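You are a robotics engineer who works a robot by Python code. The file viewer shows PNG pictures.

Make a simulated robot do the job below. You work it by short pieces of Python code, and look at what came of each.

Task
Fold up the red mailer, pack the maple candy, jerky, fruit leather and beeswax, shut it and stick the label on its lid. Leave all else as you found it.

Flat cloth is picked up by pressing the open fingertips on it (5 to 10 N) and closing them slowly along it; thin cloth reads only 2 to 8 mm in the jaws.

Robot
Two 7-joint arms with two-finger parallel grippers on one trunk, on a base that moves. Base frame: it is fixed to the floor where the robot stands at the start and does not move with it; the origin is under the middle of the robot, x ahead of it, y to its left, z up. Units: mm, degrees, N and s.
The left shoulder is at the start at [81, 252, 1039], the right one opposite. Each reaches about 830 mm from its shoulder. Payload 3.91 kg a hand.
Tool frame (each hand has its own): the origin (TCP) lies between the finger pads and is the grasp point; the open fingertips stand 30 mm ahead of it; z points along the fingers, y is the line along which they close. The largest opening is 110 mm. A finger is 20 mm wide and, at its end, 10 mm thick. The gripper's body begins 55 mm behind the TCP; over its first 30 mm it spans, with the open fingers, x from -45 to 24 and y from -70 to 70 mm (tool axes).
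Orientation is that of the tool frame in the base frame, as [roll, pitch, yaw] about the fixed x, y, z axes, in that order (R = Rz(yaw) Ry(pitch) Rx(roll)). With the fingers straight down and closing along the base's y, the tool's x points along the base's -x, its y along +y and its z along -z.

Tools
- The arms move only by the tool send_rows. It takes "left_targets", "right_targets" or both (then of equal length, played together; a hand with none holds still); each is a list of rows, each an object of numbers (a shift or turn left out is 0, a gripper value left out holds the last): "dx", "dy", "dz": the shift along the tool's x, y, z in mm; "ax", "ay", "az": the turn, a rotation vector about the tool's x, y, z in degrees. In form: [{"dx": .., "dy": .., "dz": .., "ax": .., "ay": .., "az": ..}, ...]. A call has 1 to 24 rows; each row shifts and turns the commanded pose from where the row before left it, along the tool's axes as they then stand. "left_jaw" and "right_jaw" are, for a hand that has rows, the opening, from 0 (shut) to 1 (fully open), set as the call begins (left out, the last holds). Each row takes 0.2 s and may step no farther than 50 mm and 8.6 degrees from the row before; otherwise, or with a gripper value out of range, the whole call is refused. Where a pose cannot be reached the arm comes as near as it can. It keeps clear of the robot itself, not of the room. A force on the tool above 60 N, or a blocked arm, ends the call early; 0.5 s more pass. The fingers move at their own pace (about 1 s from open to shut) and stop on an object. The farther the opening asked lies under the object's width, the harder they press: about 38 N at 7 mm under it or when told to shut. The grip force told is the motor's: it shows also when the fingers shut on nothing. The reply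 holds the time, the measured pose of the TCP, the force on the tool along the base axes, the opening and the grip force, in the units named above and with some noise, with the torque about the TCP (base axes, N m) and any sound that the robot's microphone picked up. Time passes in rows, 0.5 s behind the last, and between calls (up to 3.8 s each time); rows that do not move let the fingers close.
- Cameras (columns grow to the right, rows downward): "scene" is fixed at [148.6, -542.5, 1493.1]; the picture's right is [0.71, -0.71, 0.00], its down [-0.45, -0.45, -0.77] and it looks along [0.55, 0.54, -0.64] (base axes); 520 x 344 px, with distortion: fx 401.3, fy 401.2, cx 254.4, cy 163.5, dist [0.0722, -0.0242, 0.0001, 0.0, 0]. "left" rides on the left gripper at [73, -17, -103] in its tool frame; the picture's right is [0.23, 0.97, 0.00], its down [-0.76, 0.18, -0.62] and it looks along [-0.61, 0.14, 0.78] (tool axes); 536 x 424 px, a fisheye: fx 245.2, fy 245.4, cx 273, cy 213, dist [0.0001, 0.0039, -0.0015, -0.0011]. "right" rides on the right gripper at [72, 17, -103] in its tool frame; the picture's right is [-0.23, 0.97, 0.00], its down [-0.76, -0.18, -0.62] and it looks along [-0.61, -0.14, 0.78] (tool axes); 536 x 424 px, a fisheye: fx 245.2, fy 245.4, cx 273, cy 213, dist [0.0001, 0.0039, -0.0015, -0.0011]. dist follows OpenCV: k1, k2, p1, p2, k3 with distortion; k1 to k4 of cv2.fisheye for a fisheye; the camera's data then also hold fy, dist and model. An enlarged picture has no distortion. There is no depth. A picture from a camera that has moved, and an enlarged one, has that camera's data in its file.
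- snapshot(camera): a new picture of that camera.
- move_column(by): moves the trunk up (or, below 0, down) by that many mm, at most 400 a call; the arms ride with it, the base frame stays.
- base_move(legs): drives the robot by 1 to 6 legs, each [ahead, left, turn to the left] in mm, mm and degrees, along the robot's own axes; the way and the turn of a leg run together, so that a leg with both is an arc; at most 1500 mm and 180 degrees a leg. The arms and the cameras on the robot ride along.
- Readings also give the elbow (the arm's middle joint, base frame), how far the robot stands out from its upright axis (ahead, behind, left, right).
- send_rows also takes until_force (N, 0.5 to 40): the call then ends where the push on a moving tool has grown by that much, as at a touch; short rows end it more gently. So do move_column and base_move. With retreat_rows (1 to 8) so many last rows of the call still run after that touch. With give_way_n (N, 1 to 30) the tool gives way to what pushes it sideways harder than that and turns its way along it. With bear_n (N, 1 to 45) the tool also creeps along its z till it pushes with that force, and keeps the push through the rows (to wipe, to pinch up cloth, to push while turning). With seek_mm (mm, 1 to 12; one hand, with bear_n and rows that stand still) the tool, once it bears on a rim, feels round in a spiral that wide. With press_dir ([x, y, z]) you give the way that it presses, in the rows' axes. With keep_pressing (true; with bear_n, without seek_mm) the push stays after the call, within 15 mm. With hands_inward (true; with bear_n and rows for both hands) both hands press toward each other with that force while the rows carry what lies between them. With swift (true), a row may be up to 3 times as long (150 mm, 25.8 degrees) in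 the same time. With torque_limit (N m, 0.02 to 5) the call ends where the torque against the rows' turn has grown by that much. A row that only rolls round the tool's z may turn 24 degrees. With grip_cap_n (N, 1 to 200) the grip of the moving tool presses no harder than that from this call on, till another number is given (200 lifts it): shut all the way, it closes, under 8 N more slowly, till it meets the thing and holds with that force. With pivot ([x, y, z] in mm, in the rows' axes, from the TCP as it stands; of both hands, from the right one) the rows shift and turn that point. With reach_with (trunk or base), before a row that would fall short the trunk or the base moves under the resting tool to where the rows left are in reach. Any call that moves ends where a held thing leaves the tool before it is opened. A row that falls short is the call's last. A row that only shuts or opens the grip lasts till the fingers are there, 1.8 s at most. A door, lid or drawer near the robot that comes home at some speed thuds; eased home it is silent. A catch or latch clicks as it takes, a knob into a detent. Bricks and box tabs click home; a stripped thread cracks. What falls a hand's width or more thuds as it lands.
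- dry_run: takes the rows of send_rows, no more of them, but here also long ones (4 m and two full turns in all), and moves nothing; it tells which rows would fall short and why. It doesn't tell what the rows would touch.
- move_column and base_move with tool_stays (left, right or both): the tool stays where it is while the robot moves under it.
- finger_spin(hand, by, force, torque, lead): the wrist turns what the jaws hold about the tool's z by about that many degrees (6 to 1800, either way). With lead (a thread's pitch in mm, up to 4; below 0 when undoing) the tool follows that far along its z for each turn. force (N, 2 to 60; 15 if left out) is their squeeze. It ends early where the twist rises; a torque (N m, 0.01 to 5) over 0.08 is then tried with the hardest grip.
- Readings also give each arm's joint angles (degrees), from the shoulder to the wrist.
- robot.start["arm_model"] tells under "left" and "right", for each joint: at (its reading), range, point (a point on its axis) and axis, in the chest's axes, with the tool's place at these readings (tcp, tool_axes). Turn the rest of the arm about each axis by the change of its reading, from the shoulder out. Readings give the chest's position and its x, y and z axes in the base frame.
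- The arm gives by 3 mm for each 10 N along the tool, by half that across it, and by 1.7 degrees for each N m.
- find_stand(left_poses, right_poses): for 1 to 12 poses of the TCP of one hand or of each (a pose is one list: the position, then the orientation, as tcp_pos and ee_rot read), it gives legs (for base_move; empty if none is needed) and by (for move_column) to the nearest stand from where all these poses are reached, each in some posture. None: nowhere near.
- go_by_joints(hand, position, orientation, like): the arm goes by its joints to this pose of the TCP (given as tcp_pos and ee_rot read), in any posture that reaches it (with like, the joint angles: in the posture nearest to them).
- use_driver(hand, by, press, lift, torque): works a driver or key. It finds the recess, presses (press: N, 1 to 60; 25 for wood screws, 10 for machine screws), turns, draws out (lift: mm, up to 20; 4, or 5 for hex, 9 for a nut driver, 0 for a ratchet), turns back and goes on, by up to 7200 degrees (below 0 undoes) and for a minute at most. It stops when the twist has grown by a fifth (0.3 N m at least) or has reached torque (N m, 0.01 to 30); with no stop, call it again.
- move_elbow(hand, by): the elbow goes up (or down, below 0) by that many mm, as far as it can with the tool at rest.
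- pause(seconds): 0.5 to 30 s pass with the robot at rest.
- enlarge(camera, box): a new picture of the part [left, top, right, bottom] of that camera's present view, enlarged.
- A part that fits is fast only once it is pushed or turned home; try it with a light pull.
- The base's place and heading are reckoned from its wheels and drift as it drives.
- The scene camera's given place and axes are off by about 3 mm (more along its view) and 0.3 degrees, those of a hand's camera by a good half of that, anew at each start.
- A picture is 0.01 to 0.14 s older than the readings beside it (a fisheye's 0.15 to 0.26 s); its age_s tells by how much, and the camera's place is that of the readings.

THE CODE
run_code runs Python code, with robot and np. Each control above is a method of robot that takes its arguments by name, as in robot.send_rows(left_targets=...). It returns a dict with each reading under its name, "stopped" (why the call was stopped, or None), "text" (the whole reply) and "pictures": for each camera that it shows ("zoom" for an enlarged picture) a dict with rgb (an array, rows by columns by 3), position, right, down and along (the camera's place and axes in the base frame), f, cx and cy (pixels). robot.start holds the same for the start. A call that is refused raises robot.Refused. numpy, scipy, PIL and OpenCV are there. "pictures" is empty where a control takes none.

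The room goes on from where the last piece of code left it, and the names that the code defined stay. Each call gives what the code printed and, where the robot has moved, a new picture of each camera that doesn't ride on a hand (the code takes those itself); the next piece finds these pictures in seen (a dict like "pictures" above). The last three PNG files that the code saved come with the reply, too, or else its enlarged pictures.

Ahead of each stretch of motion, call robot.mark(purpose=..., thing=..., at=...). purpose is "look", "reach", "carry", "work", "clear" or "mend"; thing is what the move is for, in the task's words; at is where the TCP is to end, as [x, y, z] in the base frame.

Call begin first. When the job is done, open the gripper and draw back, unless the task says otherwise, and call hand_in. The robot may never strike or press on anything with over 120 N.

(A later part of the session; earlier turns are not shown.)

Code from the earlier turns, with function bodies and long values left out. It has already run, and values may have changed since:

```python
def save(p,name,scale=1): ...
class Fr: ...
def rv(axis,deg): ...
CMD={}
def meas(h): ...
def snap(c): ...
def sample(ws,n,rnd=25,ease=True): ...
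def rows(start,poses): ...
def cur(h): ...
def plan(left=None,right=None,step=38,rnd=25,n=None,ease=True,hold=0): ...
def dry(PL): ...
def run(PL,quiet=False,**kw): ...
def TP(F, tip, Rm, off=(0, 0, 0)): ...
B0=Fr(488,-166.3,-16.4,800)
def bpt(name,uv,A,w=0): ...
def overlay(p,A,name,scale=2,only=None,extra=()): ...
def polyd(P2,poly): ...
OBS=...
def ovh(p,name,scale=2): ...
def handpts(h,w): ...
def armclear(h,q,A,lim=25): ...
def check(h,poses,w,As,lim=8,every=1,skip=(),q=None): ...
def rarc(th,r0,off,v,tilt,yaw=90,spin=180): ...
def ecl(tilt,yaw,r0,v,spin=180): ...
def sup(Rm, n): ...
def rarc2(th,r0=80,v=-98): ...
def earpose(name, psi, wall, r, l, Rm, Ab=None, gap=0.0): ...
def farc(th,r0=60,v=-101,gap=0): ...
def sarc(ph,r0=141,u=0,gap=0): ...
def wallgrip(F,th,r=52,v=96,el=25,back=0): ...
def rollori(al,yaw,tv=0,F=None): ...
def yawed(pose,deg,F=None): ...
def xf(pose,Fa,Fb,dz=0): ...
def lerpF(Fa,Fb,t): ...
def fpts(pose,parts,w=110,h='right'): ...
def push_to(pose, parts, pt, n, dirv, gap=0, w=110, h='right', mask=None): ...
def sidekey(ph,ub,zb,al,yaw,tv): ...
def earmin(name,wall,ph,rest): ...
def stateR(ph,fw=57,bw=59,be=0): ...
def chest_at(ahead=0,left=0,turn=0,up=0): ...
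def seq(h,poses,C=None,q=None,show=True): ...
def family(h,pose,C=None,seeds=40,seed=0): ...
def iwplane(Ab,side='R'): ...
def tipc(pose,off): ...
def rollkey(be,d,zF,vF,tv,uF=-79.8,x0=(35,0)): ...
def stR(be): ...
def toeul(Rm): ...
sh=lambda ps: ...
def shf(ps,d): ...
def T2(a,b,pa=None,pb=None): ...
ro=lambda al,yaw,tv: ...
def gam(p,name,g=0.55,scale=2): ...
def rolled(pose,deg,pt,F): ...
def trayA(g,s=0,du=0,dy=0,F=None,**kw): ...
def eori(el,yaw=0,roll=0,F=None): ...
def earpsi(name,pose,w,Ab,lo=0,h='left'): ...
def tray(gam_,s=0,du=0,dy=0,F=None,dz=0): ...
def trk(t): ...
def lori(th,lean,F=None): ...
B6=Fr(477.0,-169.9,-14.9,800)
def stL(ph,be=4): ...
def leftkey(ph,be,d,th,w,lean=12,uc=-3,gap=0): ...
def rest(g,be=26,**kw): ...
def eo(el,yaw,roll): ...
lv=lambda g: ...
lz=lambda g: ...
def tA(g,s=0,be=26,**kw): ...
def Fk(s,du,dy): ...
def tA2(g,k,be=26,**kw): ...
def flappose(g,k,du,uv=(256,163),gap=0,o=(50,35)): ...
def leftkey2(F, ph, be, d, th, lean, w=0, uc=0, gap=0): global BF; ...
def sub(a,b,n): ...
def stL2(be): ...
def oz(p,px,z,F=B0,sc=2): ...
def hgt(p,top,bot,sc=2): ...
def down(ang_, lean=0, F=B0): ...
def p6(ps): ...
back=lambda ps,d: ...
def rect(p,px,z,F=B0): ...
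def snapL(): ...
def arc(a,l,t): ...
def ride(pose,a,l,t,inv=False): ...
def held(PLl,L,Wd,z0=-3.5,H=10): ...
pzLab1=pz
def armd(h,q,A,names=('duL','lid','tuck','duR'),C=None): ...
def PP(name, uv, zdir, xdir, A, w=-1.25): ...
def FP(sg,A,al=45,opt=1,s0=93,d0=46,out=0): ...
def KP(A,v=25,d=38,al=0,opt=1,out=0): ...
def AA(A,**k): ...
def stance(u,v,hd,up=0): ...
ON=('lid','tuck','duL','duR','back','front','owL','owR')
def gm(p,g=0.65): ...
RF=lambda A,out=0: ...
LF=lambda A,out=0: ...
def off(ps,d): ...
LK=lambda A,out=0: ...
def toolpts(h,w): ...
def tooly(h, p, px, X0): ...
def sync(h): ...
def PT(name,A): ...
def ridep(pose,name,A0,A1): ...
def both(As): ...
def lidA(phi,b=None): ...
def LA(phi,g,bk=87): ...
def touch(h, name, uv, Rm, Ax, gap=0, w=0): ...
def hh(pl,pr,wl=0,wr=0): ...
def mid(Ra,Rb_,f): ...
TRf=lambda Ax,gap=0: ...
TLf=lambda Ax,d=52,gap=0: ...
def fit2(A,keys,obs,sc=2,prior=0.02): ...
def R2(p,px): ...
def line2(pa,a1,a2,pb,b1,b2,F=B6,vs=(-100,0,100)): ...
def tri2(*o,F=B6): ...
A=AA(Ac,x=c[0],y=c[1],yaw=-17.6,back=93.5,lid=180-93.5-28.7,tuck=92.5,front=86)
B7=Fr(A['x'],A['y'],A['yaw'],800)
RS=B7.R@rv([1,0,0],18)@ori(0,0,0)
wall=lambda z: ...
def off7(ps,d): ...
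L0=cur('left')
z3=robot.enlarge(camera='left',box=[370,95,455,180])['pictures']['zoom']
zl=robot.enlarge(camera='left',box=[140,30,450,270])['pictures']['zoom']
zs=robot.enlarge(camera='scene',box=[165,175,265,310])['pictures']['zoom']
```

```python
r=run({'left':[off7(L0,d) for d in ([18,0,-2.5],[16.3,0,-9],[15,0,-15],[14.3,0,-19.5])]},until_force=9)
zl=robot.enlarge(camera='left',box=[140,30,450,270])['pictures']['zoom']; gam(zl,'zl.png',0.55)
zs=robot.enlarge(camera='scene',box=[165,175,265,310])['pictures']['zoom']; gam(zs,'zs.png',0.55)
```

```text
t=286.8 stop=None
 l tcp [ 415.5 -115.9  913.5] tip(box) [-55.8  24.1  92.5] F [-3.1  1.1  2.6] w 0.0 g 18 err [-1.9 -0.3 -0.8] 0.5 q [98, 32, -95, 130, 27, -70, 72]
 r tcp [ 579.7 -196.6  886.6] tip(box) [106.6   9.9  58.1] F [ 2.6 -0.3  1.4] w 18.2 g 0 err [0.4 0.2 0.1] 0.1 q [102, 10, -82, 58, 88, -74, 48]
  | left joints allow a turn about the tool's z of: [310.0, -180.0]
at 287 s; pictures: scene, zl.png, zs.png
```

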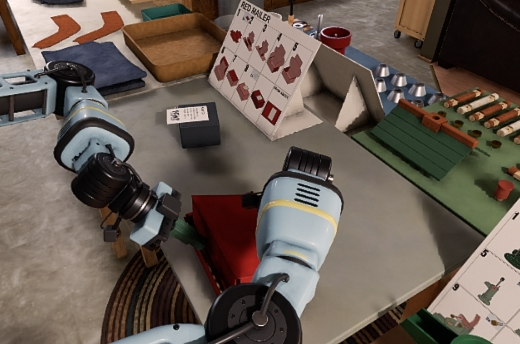

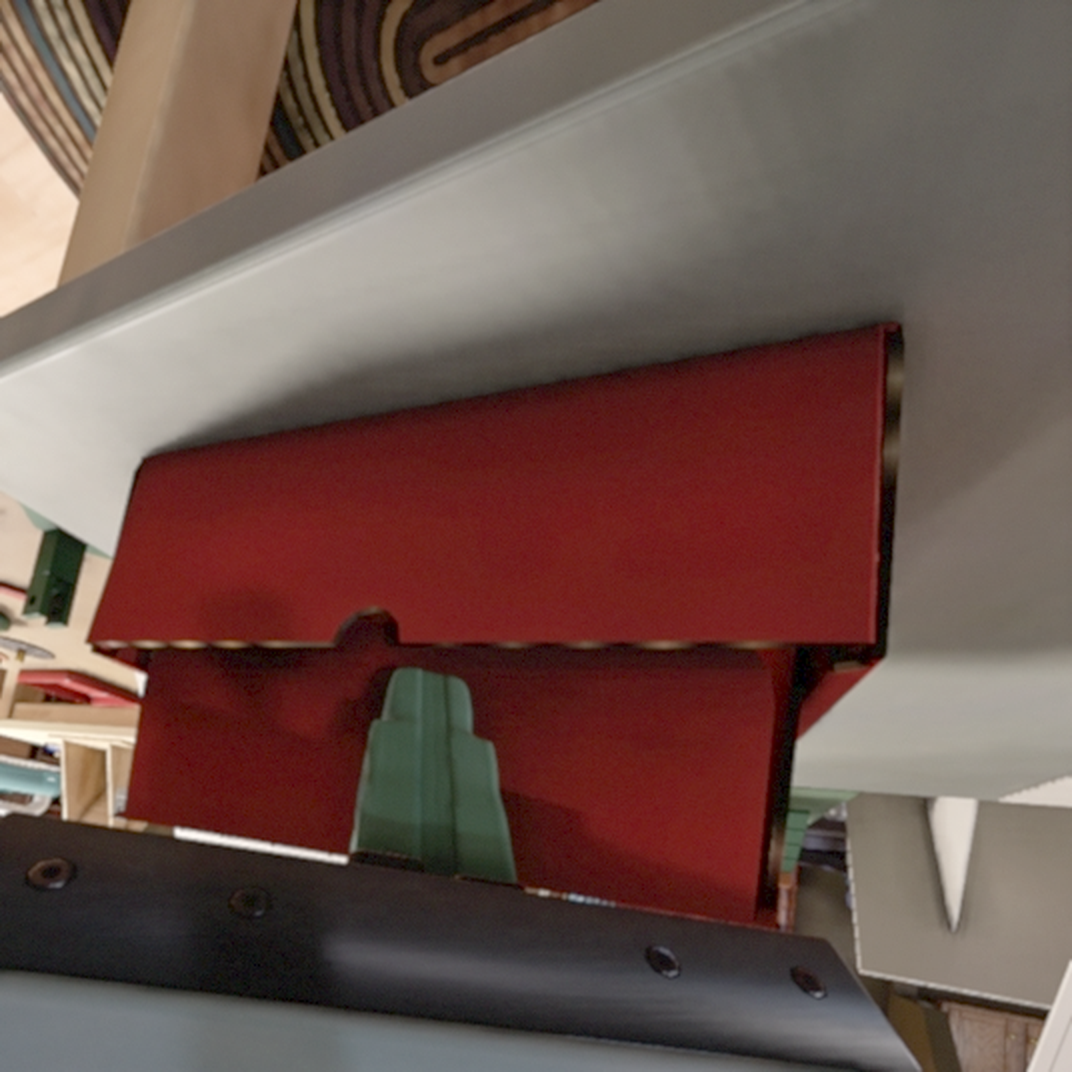

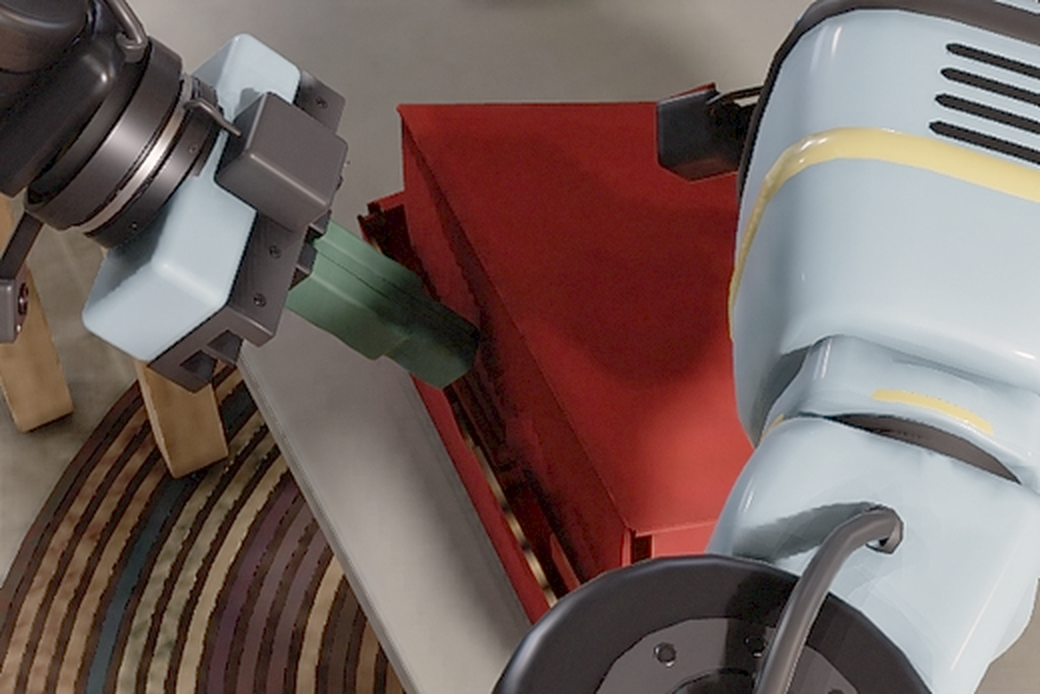

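```python
print('crease',line2(zl,(128,817),(755,920),zs,(402,112),(624,526),B7))
A=AA(A,lid=180-93.5-21.5,tuck=104,x=A['x']+2*np.cos(np.radians(A['yaw'])),y=A['y']+2*np.sin(np.radians(A['yaw'])))
print(B7.l(bpt('lid',(304,0),A,-2.5)).round(1))
TR=touch('right','lid',(155+118,-30),RS,A,gap=3,w=18)
WR=[TP(B7,[95,10,66],RS),TP(B7,[96,8,104],RS),TP(B7,[10,-10,140],RS),off7(TR,[0,0,10]),TR]
PLr=plan(right=WR,step=34,rnd=14); print(len(PLr['right']))
check('right',PLr['right'],18,A,lim=12); r=dry(PLr); print(int(hh(meas('left'),TR,0,18)))
```

```text
crease [[-67.2, -100.0, 138.7], [-64.8, -0.0, 138.1], [-62.5, 100.0, 137.4]]
[-63.5  -0.  137.3]
7
r 0 [113.   9.  74.] q [103, 9, -81, 56, 88, -76, 47]  tip+-back 8; tip+-lid 10; tip--back 7; tip--lid 10; fin--back 10; fin--lid 10
r 1 [110.   7. 102.] q [106, 11, -80, 59, 90, -78, 49]  
r 2 [ 85.   2. 116.] q [106, 15, -81, 70, 90, -78, 55]  
r 3 [ 56.  -2. 128.] q [107, 19, -82, 79, 91, -78, 61]  
r 4 [ 26.  -7. 139.] q [109, 23, -82, 88, 91, -78, 67]  
r 5 [ -3.  -9. 141.] q [109, 26, -83, 96, 91, -77, 72]  tip--lid 11
r 6 [ -7.  -9. 134.] q [109, 26, -84, 97, 90, -76, 73]  tip+-lid 10; tip--lid 2
dry 7 rows: every row is in reach
52
at 287 s; pictures: scene
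```

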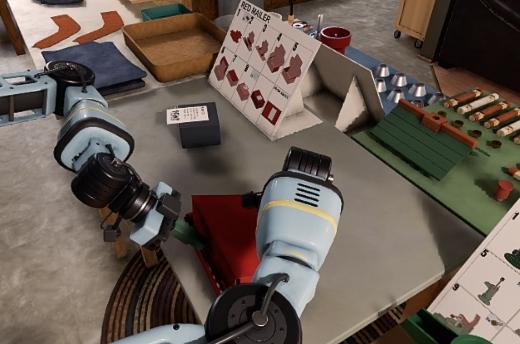

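```python
robot.mark(purpose='reach',thing='red mailer lid',at=TR[0].tolist())
r=run(PLr)
zl=robot.enlarge(camera='left',box=[140,30,450,270])['pictures']['zoom']; gam(zl,'zl.png',0.55)
pr=snap('right'); overlay(gm(pr),A,'r.png',only=ON)
```

```text
t=288.5 stop=None
 l tcp [ 416.9 -116.3  913.5] tip(box) [-54.3  24.1  92.4] F [-1.3 -1.2 -1.7] w 0.0 g 18 err [-0.5 -0.7 -0.8] 0.4 q [98, 32, -95, 130, 27, -70, 72]
 r tcp [ 465.3 -188.9  964.3] tip(box) [ -5.9 -12.  135.8] F [ 2.5 -0.6  2.6] w 18.4 g 0 err [ 0.6 -3.2  1.6] 0.3 q [106, 27, -81, 98, 88, -79, 72]
  | right joints allow a turn about the tool's z of: [100.0, -240.0]
at 289 s; pictures: scene, zl.png, r.png
```

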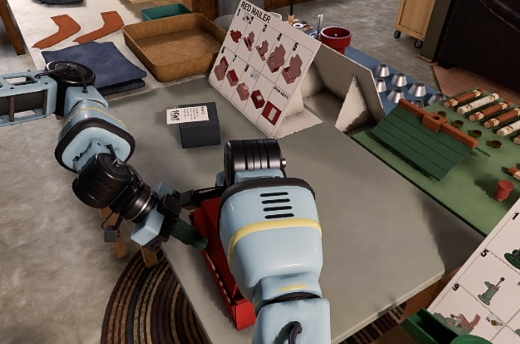

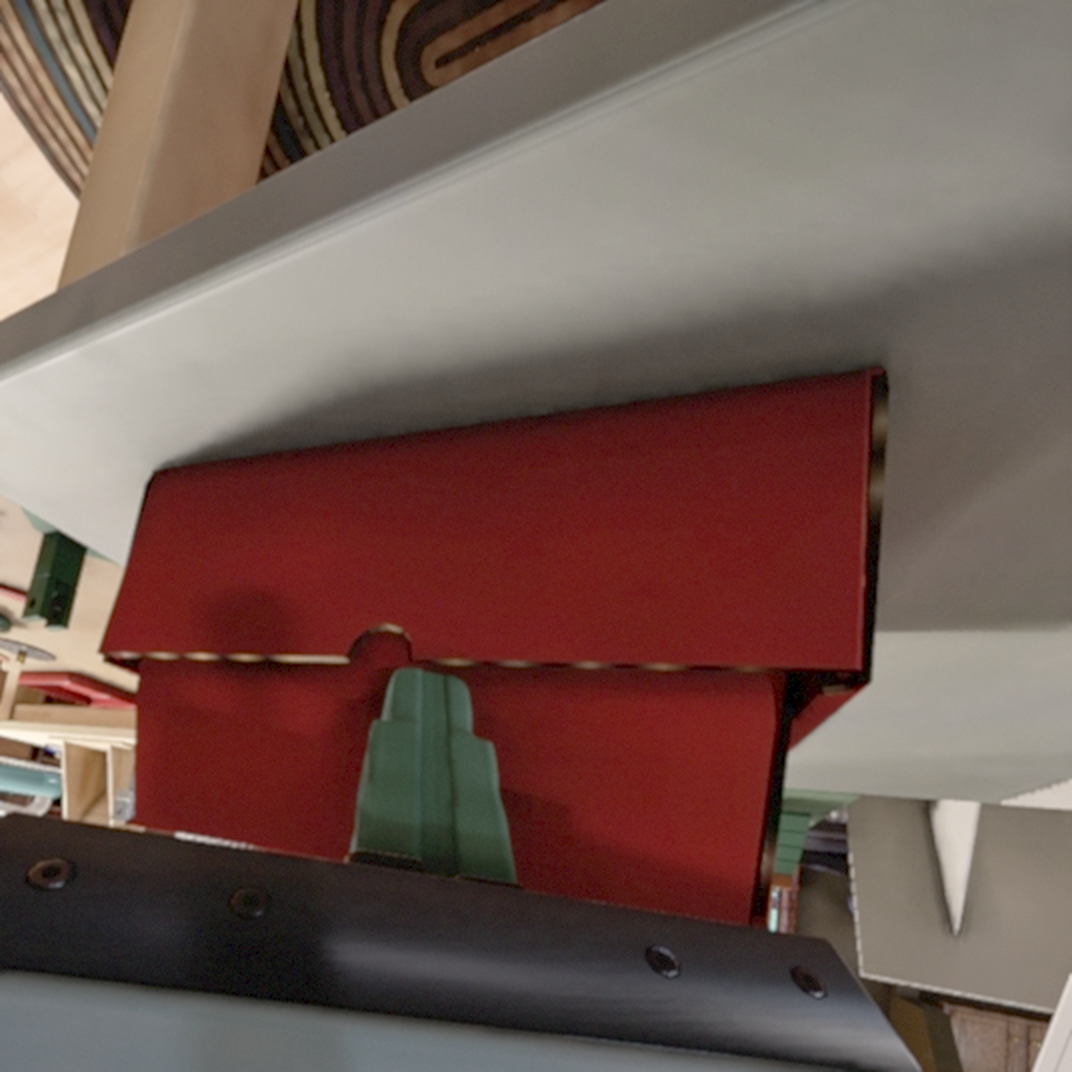

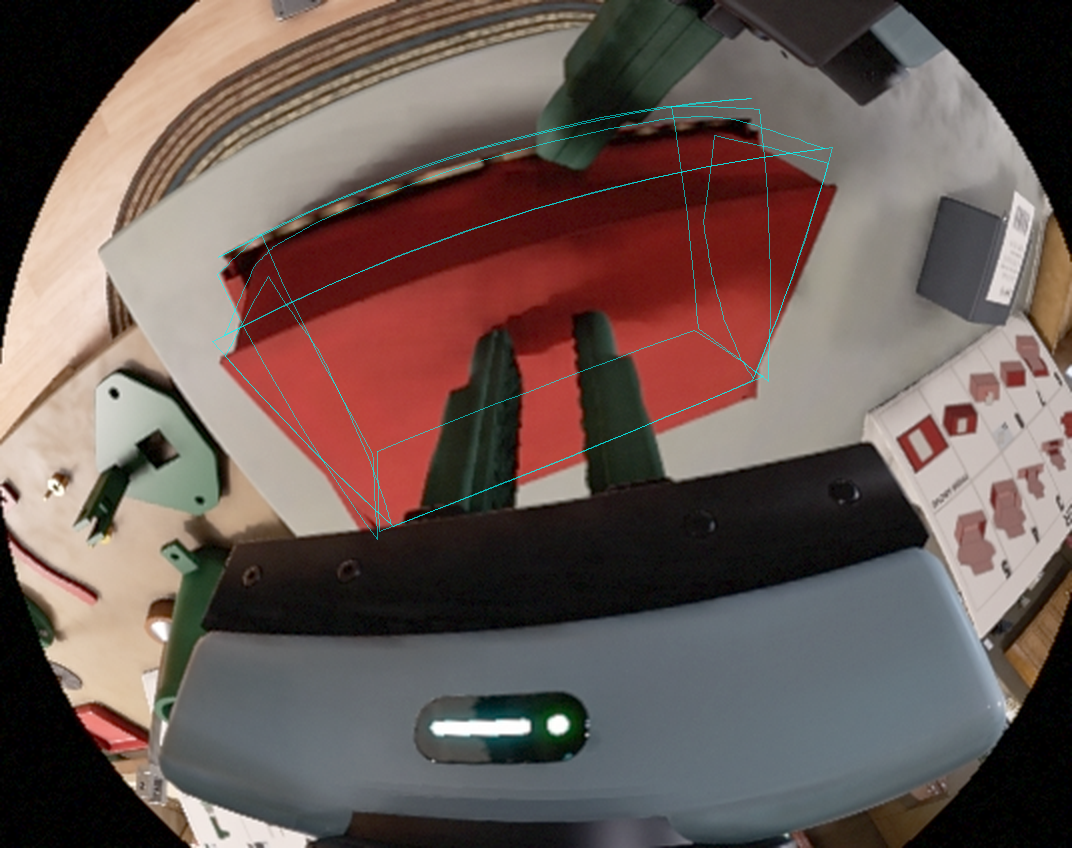

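```python
zr=robot.enlarge(camera='right',box=[90,30,440,280])['pictures']['zoom']
A=fit2(A,['x','y','yaw','lid'],[(pr,'lid',(304,-107.5),(220,360),-2.5),(pr,'lid',(304,107.5),(836,186),-2.5),(pr,'back',(155,115.5),(757,397),-2.5),(pr,'front',(-155,115.5),(751,119),-2.5),(pr,'front',(-155,-115.5),(221,256),-2.5)])
CMD['right']=None; g0=meas('right'); cpt=g0[0]+g0[1]@np.array([9.5,-17,30.]); print('contact',B7.l(cpt).round(1))
ph0=180-A['back']-A['lid']
def lidtrack(phi):
    c2=ridep((cpt,np.eye(3)),'lid',A,AA(A,lid=180-A['back']-phi))[0]; return (g0[0]+c2-cpt,g0[1])
phs=[ph0-.5,ph0-2,ph0-5,ph0-9,ph0-13,6,4]
Pr=[lidtrack(x) for x in phs]; print([B7.l(x[0]+x[1]@np.array([9.5,-17,30.])).round(0).tolist() for x in Pr])
L1=cur('left'); Pl=[off7(L1,[-5,0,0.5])]+sample([off7(L1,[-5,0,0.5]),off7(L1,[-22,8,8]),off7(L1,[-30,28,32])],6,10)
PL={'left':Pl,'right':Pr}; r=dry(PL)
if 'every row' in r['text']:
    robot.mark(purpose='work',thing='red mailer lid',at=lidtrack(0)[0].tolist())
    r=run(PL,until_force=14)
    pl=snapL(); gam(pl,'l.png',0.6); pr=snap('right'); gam(pr,'r.png',0.7)
```

```text
{'x': 503.5, 'y': -176.4, 'yaw': -19.7, 'lid': 64.7} B6 [27.3  0.6] phi 21.8 res [0.8 1.9 1.6 1.7 1.2]
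contact [-32.4 -33.  130.5]
[[-33.0, -33.0, 129.0], [-34.0, -33.0, 126.0], [-36.0, -33.0, 120.0], [-39.0, -33.0, 112.0], [-41.0, -33.0, 104.0], [-42.0, -33.0, 98.0], [-42.0, -33.0, 94.0]]
dry 7 rows: every row is in reach
t=291.2 stop=None
 l tcp [396.5 -81.8 945.6] tip(box) [-82.8  52.3 124.6] F [ 0.7 -0.3  0. ] w 0.0 g 18 err [-0.8 -1.9 -0.7] 0.6 q [101, 38, -93, 139, 31, -74, 73]
 r tcp [ 455.3 -184.   927.3] tip(box) [-16.9  -9.9  98.8] F [ 0.9 -2.2  2.2] w 18.8 g 0 err [-0.7  1.6 -0.1] 0.2 q [104, 27, -84, 99, 85, -75, 74]
  | left joints allow a turn about the tool's z of: [310.0, -180.0]
  | right joints allow a turn about the tool's z of: [100.0, -240.0]
at 291 s; pictures: scene, l.png, r.png
```

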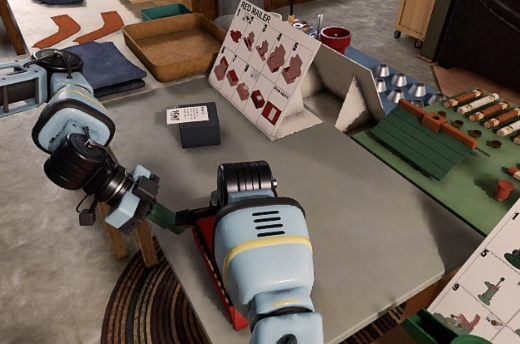

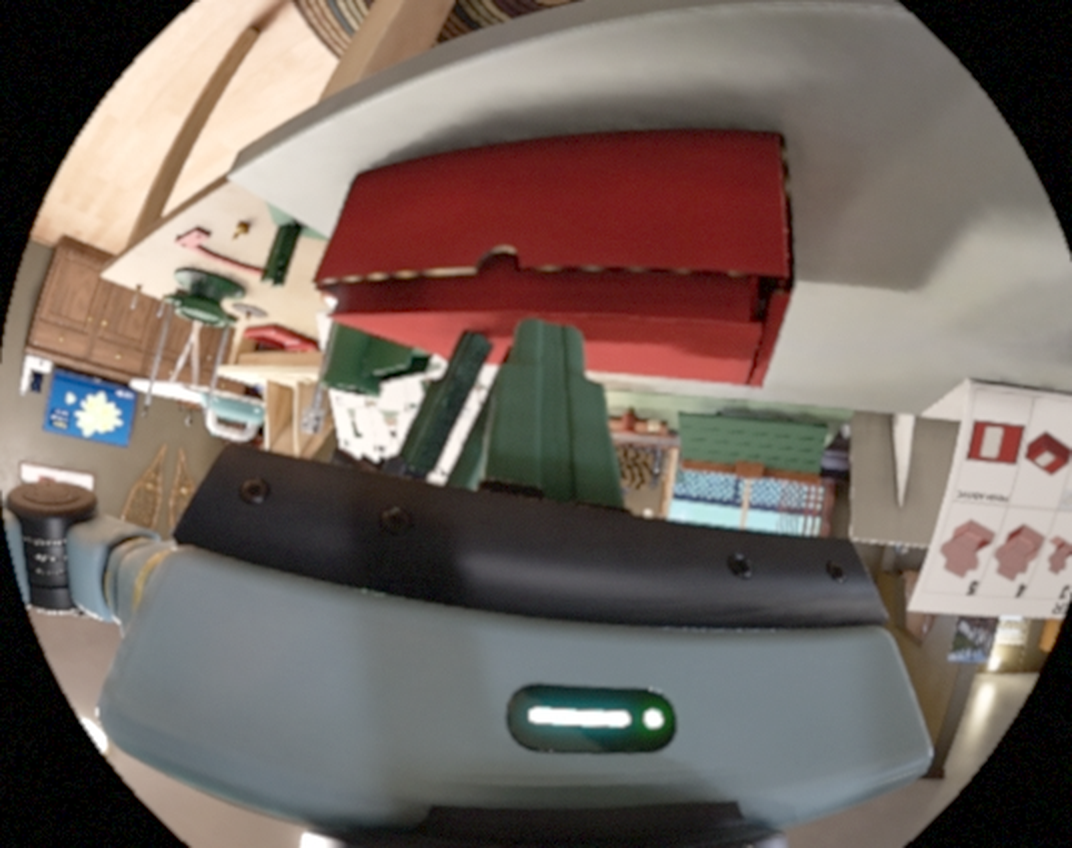

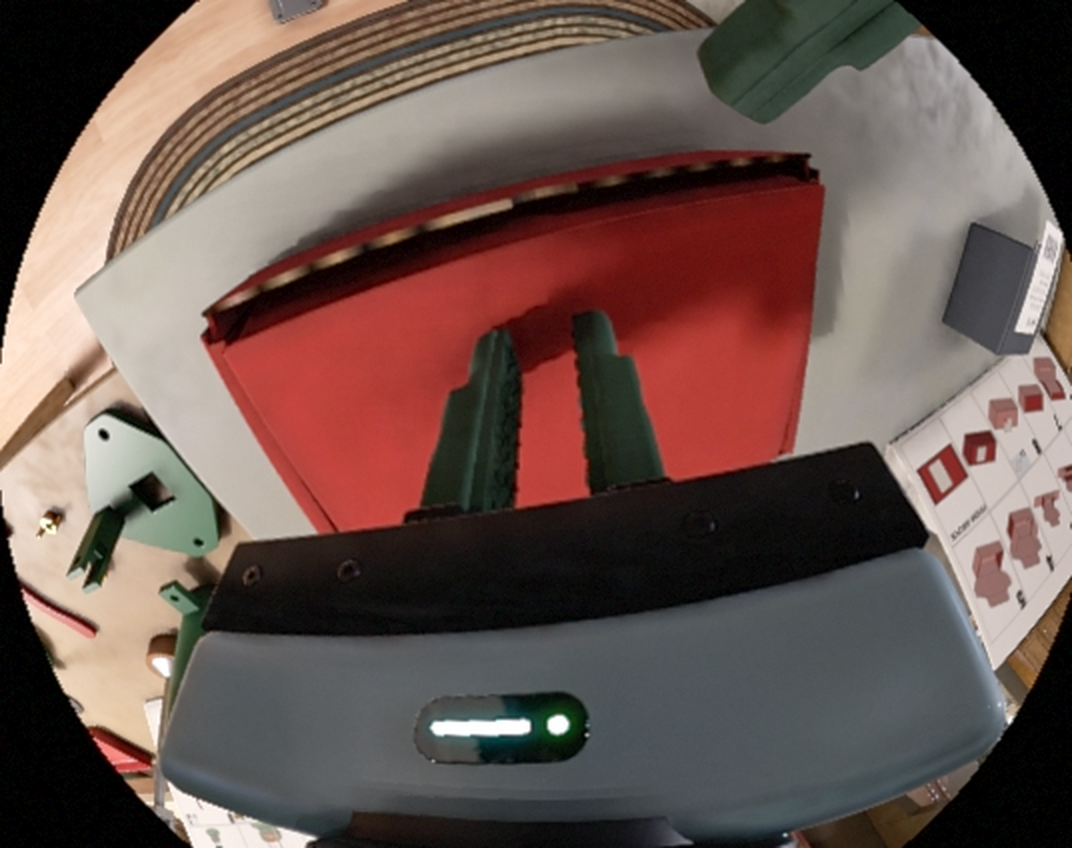

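```python
R1=cur('right')
r=run({'right':[off7(R1,[-.3,0,-z]) for z in (4,8,11,14,17,20)]},until_force=8)
pl=snapL(); gam(pl,'l.png',0.6); pr=snap('right'); gam(pr,'r.png',0.7)
print(B7.l(meas('right')[0]+meas('right')[1]@np.array([9.5,-17,30.])))
```

```text
t=293.1 stop=stopped in row 6 (right hand): the force on the tool changed by as much as was asked; the commanded pose now lies on the row's line, as far along as the tool got
 l tcp [397.  -81.7 945.7] tip(box) [-82.4  52.5 124.6] F [ 0.2  0.8 -0.2] w 0.0 g 17 err [-0.3 -1.8 -0.6] 0.4 q [101, 38, -93, 139, 31, -74, 73]
 r tcp [ 455.9 -182.6  911.5] tip(box) [-16.7  -8.4  83. ] F [ 1.  -0.9  3.7] w 18.2 g 0 err [0.2 2.9 4.1] 0.3 q [102, 27, -84, 99, 84, -74, 73]
  | right joints allow a turn about the tool's z of: [100.0, -240.0]
  | stopped in row 6 (right hand): the force on the tool changed by as much as was asked; the commanded pose now lies on the row's line, as far along as the tool got
[-43.35424278 -29.89150761  77.70302875]
at 293 s; pictures: scene, l.png, r.png
```

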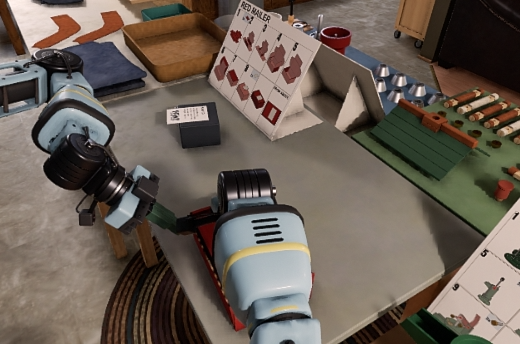

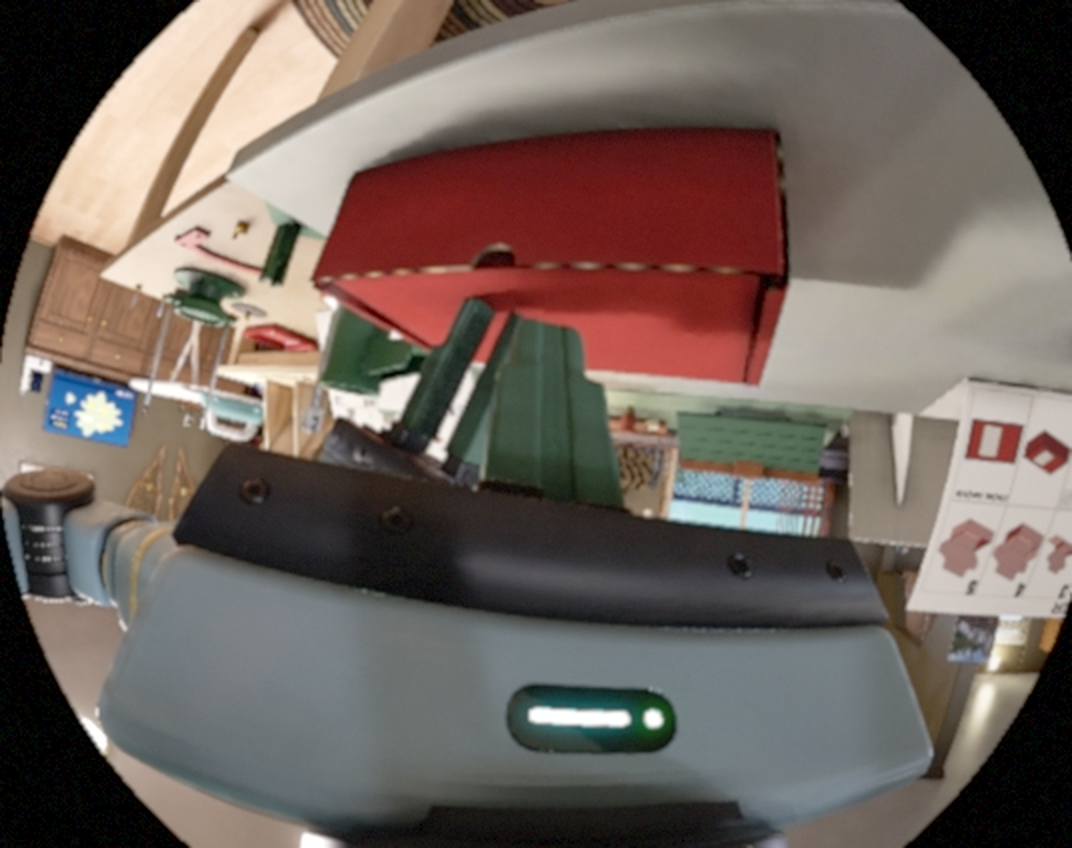

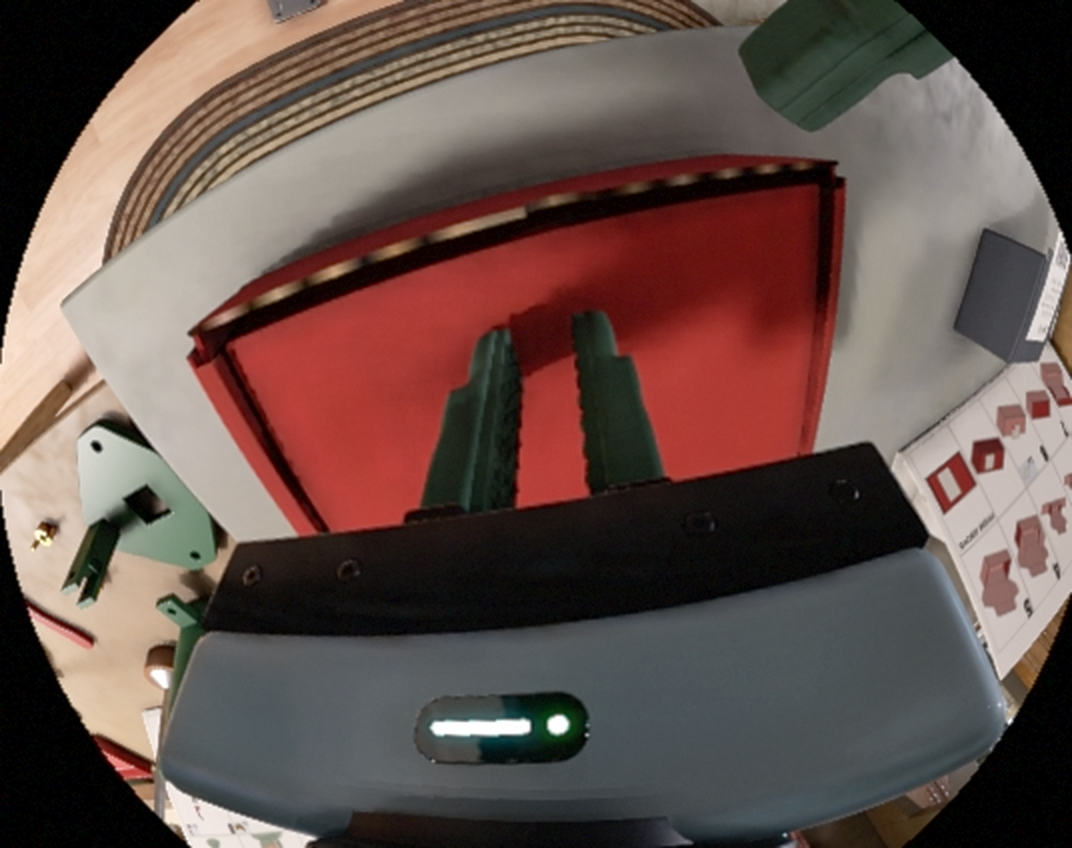

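```python
zc=robot.enlarge(camera='scene',box=[225,60,305,135])['pictures']['zoom']; save(zc,'zc.png',2)
zd=robot.enlarge(camera='scene',box=[155,92,235,155])['pictures']['zoom']; gam(zd,'zd.png',0.7)
zc2=robot.enlarge(camera='left',box=[455,190,535,290])['pictures']['zoom']; save(zc2,'zc2.png',1.5)
```

```text
at 293 s; pictures: zc.png, zd.png, zc2.png
```

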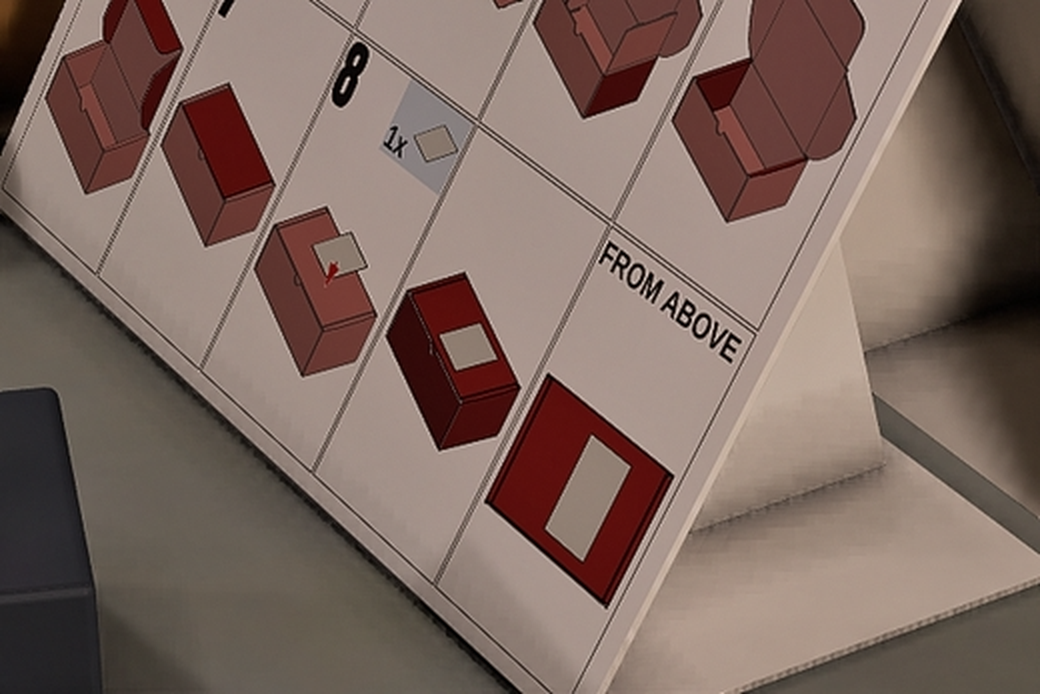

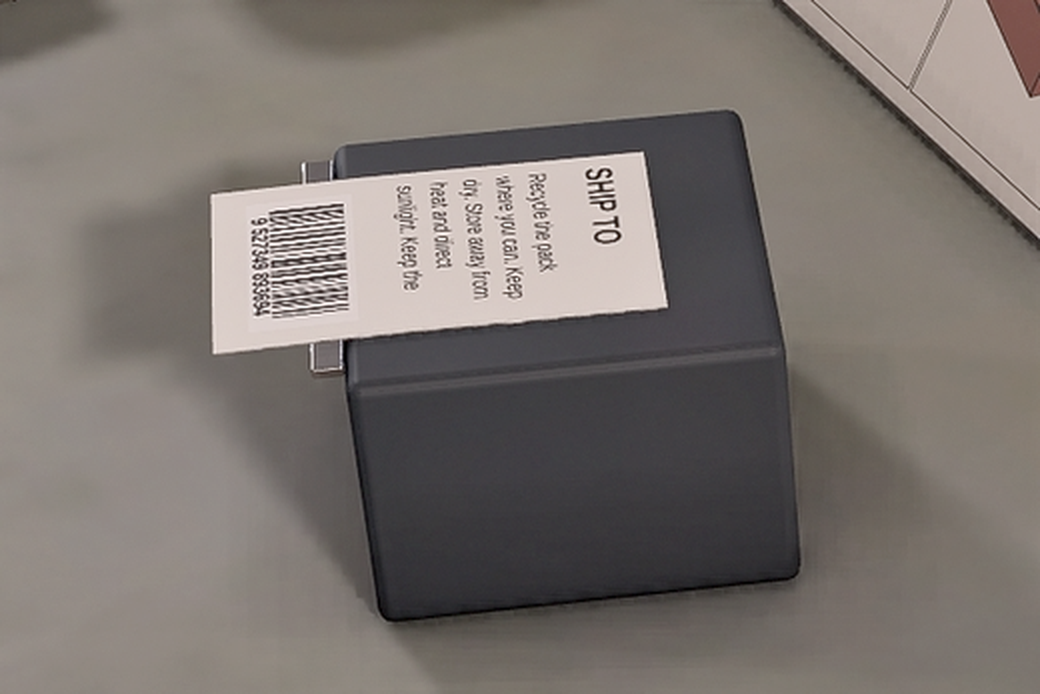

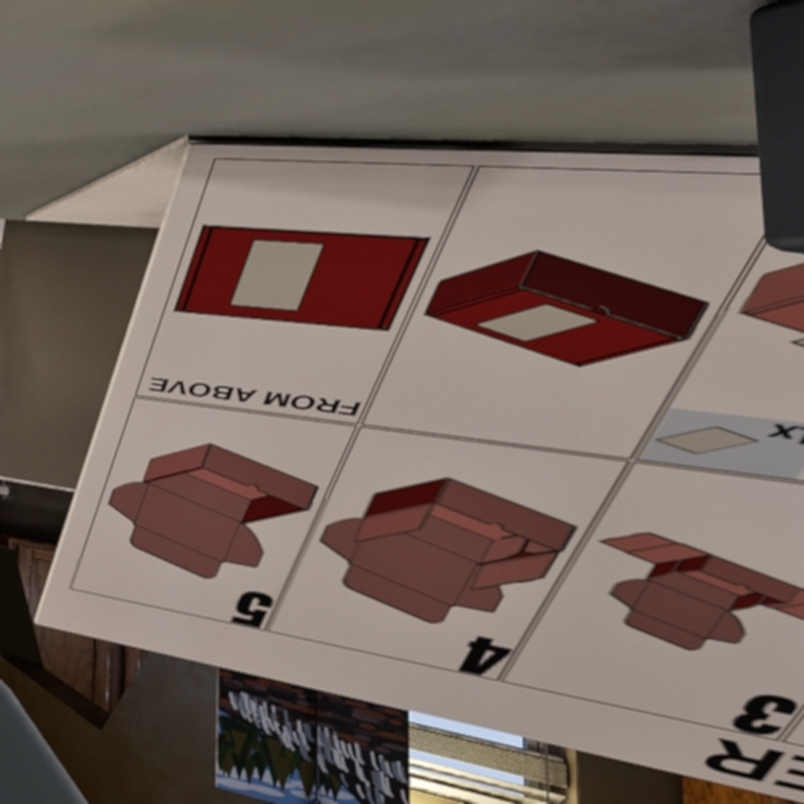

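```python
import cv2
Hh=cv2.getPerspectiveTransform(np.float32([(548,374),(673,475),(606,605),(485,501)]),np.float32([(79.5,121.5),(79.5,-121.5),(-79.5,-121.5),(-79.5,121.5)]))
Lc=cv2.perspectiveTransform(np.float32([[(594,435),(631,465),(584,563),(545,531)]]),Hh)[0]; print(Lc.round(1),Lc.mean(0))
cs=[((644,152),(626,338)),((668,307),(686,243)),((213,353),(1024,185)),((210,195),(880,300))]
for a,b in cs: print(tri2((zd,a),(pzLab1,b),F=B0),oz(zd,a,870.5))
c,a=rect(zd,[x[0] for x in cs],870.5)
print('bar',[oz(zd,x,868) for x in [(303,162),(333,160),(311,372),(342,370)]],tri2((zd,(311,372)),(pzLab1,(968,176)),F=B0))
print('block',[oz(zd,x,869.5) for x in [(337,147),(738,111),(783,345),(350,383)]],hgt(zd,(783,348),(799,575)))
```

```text
[[ 58.8  13.4]
 [ 58.9 -58.3]
 [-59.5 -62.4]
 [-60.6  14.2]] [ -0.6125736 -23.289457 ]
(array([153. , 521.4,  63.2]), [0.5, 0.5]) [149.2 511.   70.5]
(array([127. , 445.1,  63.8]), [1.7, 1.7]) [124.3 438.4  70.5]
(array([ 17.2, 481.3,  64.4]), [1.1, 1.1]) [ 15.4 474.2  70.5]
(array([ 42.6, 557.9,  62.7]), [0.5, 0.5]) [ 39.7 546.2  70.5]
z 870.5 c [ 82.1 492.5] sides [ 76.7 114.7  76.  115. ] ang -18.0
bar [array([ 68.2, 554.2,  68. ]), array([ 75.6, 551.3,  68. ]), array([ 35.1, 457.9,  68. ]), array([ 42.2, 455. ,  68. ])] (array([ 36.4, 462.4,  63.7]), [1.0, 1.0])
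block [array([ 78.2, 554.7,  69.5]), array([180.8, 519.9,  69.5]), array([143.4, 409.9,  69.5]), array([ 41.3, 446.4,  69.5])] 71.23471495990873
at 293 s; pictures: none, as the robot has not moved
```

```python
e0=(oz(zd,(213,353),870.5)+oz(zd,(210,195),870.5))/2; w0=B0.w(e0)
LB=Fr(w0[0],w0[1],B0.a-18.0,800)       # label frame: origin under the middle of its free end, u along it
B8=Fr(A['x'],A['y'],A['yaw'],800)
def HO(F,pitch,side,yaw=0):  # level hand along F's u, jaws vertical, camera to the left (side=1) or right (-1)
    z=np.array([1.,0,0]); x=np.array([0,side,0.]); return F.R@rv([0,0,1],yaw)@rv([0,1,0],pitch)@np.c_[x,np.cross(z,x),z]
A=AA(A,lid=180-A['back']+1.5,tuck=86)
CMD['left']=None; g=meas('left')
for side in (1,-1):
    Rk=HO(LB,4,side)
    W=[TP(B6,[-85,150,135],mid(g[1],Rk,.25)),TP(LB,[-70,-90,105],mid(g[1],Rk,.85)),TP(LB,[-55,0,76],Rk),TP(LB,[-22,0,72],Rk)]
    PL=plan(left=W,step=42,rnd=30); print('side',side,len(PL['left']))
    q=check('left',PL['left'],30,A,lim=20,every=3); dry(PL)
    W2=[TP(LB,[20,0,70],Rk),TP(LB,[10,0,115],Rk),TP(B6,[-20,250,135],HO(B8,6,side,-8)),TP(B8,[-38,-21,135],HO(B8,8,side)),TP(B8,[-38,-21,100],HO(B8,11,side))]
    S=sample(W2,16,30); check('left',S,1,A,lim=10,every=3,q=q)
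    print(robot.dry_run(left_targets=rows(cur('left'),PL['left'][3::4]+S))['text'])
```

```text
side 1 15
l 0 [-83.  73. 127.] q [99, 41, -93, 141, 28, -75, 68]  
l 3 [-81. 178. 132.] q [79, 61, -77, 144, 17, -66, 35] ERR 27 
l 6 [-65. 296. 120.] q [54, 85, -64, 144, -12, -43, 34]  
l 9 [-50. 413. 109.] q [49, 96, -70, 126, -69, -33, 72]  
l 12 [-11. 516.  83.] q [45, 89, -67, 97, -110, -41, 100]  tip--DISP 27
l 14 [ 30. 523.  72.] q [51, 81, -68, 87, -118, -39, 105]  tip+-DISP 15; fin+-DISP 20; tip--DISP 0; fin--DISP 13
dry 15 rows: left hand would fall short: row 2, 3, 4, 5, 6, 7, 8, 9, 10, 11, 12 (row 2: joint 4 at its end (1 is at the shoulder); short by 12.0 mm and 3.0 degrees; another posture of the arm reaches the last pose; with reach_with the robot looks for a place from which the rows are in reach)
l 0 [ 64. 511.  94.] q [58, 79, -68, 87, -120, -32, 107]  tip--DISP 12; fin--DISP 8
l 3 [ 30. 414. 123.] q [54, 84, -66, 113, -78, -30, 62]  
l 6 [ -6. 295. 132.] q [54, 75, -68, 131, -46, -46, 19]  
l 9 [-18. 173. 135.] q [54, 50, -69, 135, -36, -66, -8]  
l 12 [-14.  49. 135.] q [49, 20, -66, 125, -42, -76, -26]  
l 15 [-12. -17. 100.] q [45, 6, -65, 112, -48, -74, -28]  tip--lid 10; fin--lid 10
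left hand would fall short: row 1, 2, 3 (row 1: joint 4 at its end (1 is at the shoulder); short by 77.0 mm and 18.0 degrees; another posture of the arm reaches the last pose; with reach_with the robot looks for a place from which the rows are in reach)
side -1 15
l 0 [-83.  71. 126.] q [96, 43, -90, 141, 28, -71, 73]  
l 3 [-83. 166. 133.] q [75, 70, -74, 144, 21, -43, 82] ERR 7 
l 6 [-67. 283. 122.] q [55, 90, -65, 135, -38, -15, 155]  
l 9 [-52. 403. 110.] q [135, 101, -147, 119, 57, 19, 77]  
l 12 [-12. 514.  83.] q [85, 89, -107, 96, 67, 43, 97]  tip+-DISP 27
l 14 [ 30. 523.  72.] q [74, 82, -94, 87, 67, 42, 103]  tip+-DISP 0; fin+-DISP 13; tip--DISP 15; fin--DISP 20
dry 15 rows: left hand would fall short: row 3, 4, 10, 11, 12, 13, 14, 15 (row 3: joint 4 at its end (1 is at the shoulder); short by 32.0 mm and 8.0 degrees; another posture of the arm reaches the last pose; with reach_with the robot looks for a place from which the rows are in reach)
l 0 [ 64. 511.  94.] q [75, 80, -88, 87, 65, 35, 105]  tip+-DISP 12; fin+-DISP 8
l 3 [ 30. 414. 123.] q [67, 84, -79, 113, 102, 32, 62]  
l 6 [ -6. 295. 132.] q [63, 76, -78, 131, 133, 47, 22]  
l 9 [-18. 173. 135.] q [60, 52, -76, 135, 144, 69, -4]  
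l 12 [-14.  49. 135.] q [49, 20, -65, 125, 138, 75, -27]  
l 15 [-12. -17. 100.] q [40, 4, -60, 112, 130, 70, -32]  tip+-lid 10; fin+-lid 10
left hand would fall short: row 1, 2 (row 1: joint 4 at its end (1 is at the shoulder); short by 65.0 mm and 17.0 degrees; another posture of the arm reaches the last pose; with reach_with the robot looks for a place from which the rows are in reach)
at 293 s; pictures: scene
```

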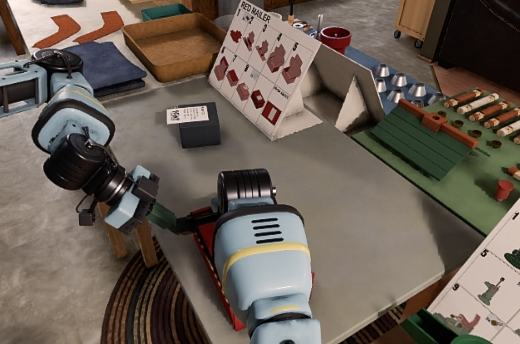

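```python
OBS['DISP']=([(78,556),(182,521),(144,409),(41,446),(35,458),(68,555)],71)
OBS['LABEL']=([(149,511),(124,438),(15,474),(40,546)],71)
OBS.pop('WAX',None)
Rk=HO(LB,4,1)
W=[TP(B6,[-25,140,135],mid(g[1],Rk,.15)),TP(B6,[18,300,128],mid(g[1],Rk,.5)),TP(LB,[-28,-70,108],mid(g[1],Rk,.85)),TP(LB,[-36,-5,78],Rk),TP(LB,[-20,0,71],Rk)]
CMD['right']=None; gr=meas('right')
RV=down(180,0,B8)
WR=[off7(gr,[0,0,25]),TP(B8,[45,-21,155],RV)]
PLl=plan(left=W,step=42,rnd=25); n=len(PLl['left'])
Pr=sample([gr]+WR,8,12); PL={'left':PLl['left'],'right':Pr+[Pr[-1]]*(n-8)}
q=check('left',PL['left'],30,A,lim=14,every=1); check('right',PL['right'][:8],18,A,lim=10,every=3); dry(PL)
print([int(hh(a,b,30,18)) for a,b in zip(PL['left'],PL['right'])][:8])
```

```text
l 0 [-69.  73. 127.] q [100, 42, -92, 139, 30, -72, 67]  
l 1 [-46. 108. 131.] q [99, 48, -90, 138, 30, -69, 58]  
l 2 [-26. 143. 134.] q [98, 54, -89, 137, 29, -65, 50]  
l 3 [-14. 182. 133.] q [95, 60, -87, 137, 25, -60, 41]  
l 4 [ -3. 222. 131.] q [91, 67, -86, 136, 20, -54, 34]  
l 5 [  8. 261. 129.] q [87, 72, -84, 134, 14, -47, 29]  
l 6 [ 16. 301. 127.] q [83, 77, -82, 131, 6, -38, 26]  
l 7 [ 14. 340. 123.] q [77, 83, -80, 128, -8, -31, 30]  
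l 8 [ 10. 379. 118.] q [71, 87, -78, 124, -30, -25, 44]  
l 9 [  6. 418. 113.] q [67, 90, -78, 119, -60, -23, 66]  
l 10 [  3. 456. 107.] q [63, 91, -78, 112, -86, -28, 85]  
l 11 [  8. 491.  93.] q [60, 88, -78, 102, -103, -34, 96]  
l 12 [ 20. 520.  77.] q [60, 84, -78, 90, -114, -40, 103]  
l 13 [ 32. 522.  71.] q [60, 82, -78, 87, -116, -40, 104]  tip--LABEL 21
r 0 [-17.  -8.  94.] q [103, 27, -84, 99, 85, -75, 73]  tip--lid 8
r 3 [ 18. -15. 126.] q [111, 21, -87, 89, 90, -81, 71]  
r 6 [ 64. -23. 152.] q [118, 12, -92, 71, 94, -88, 64]  
r 7 [ 70. -24. 155.] q [119, 11, -93, 68, 95, -89, 63]  
dry 14 rows: every row is in reach
[65, 82, 116, 156, 191, 228, 269, 311]
at 293 s; pictures: scene
```

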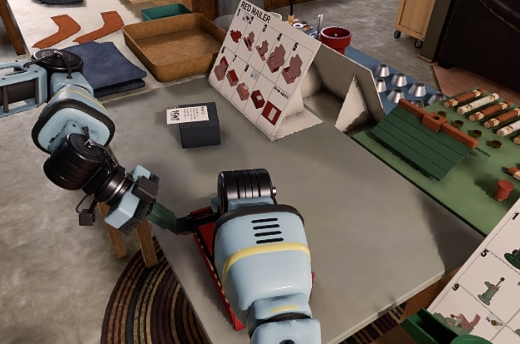

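```python
robot.mark(purpose='reach',thing='label',at=TP(LB,[20,0,70],Rk)[0].tolist())
r=run(PL,left_jaw=32/110)
print('tip in LB',LB.l(meas('left')[0]+30*meas('left')[1][:,2]).round(1))
pl=snapL(); gam(pl,'l.png',0.7); pr=snap('right'); overlay(gm(pr),A,'r.png',only=('lid','front','owL','owR'))
zd=robot.enlarge(camera='scene',box=[130,80,235,160])['pictures']['zoom']; gam(zd,'zd.png',0.7)
```

```text
t=296.5 stop=None
 l tcp [619.2 342.1 869.9] tip(box) [ 34.  521.3  67.9] F [-1.  -0.3 -0.3] w 32.1 g 0 err [ 1.9 -1.5 -3.2] 0.2 q [81, 80, -103, 86, -111, -44, 102]
 r tcp [ 538.2 -210.8  986.5] tip(box) [ 69.6 -23.7 156.5] F [-0.4  0.6 -0.2] w 18.1 g 0 err [-0.6  0.5  1.5] 0.2 q [114, 11, -86, 68, 88, -94, 63]
  | left joints allow a turn about the tool's z of: [270.0, -70.0]
  | right joints allow a turn about the tool's z of: [110.0, -230.0]
tip in LB [-17.6  -0.2  67.9]
at 297 s; pictures: scene, l.png, r.png, zd.png
```

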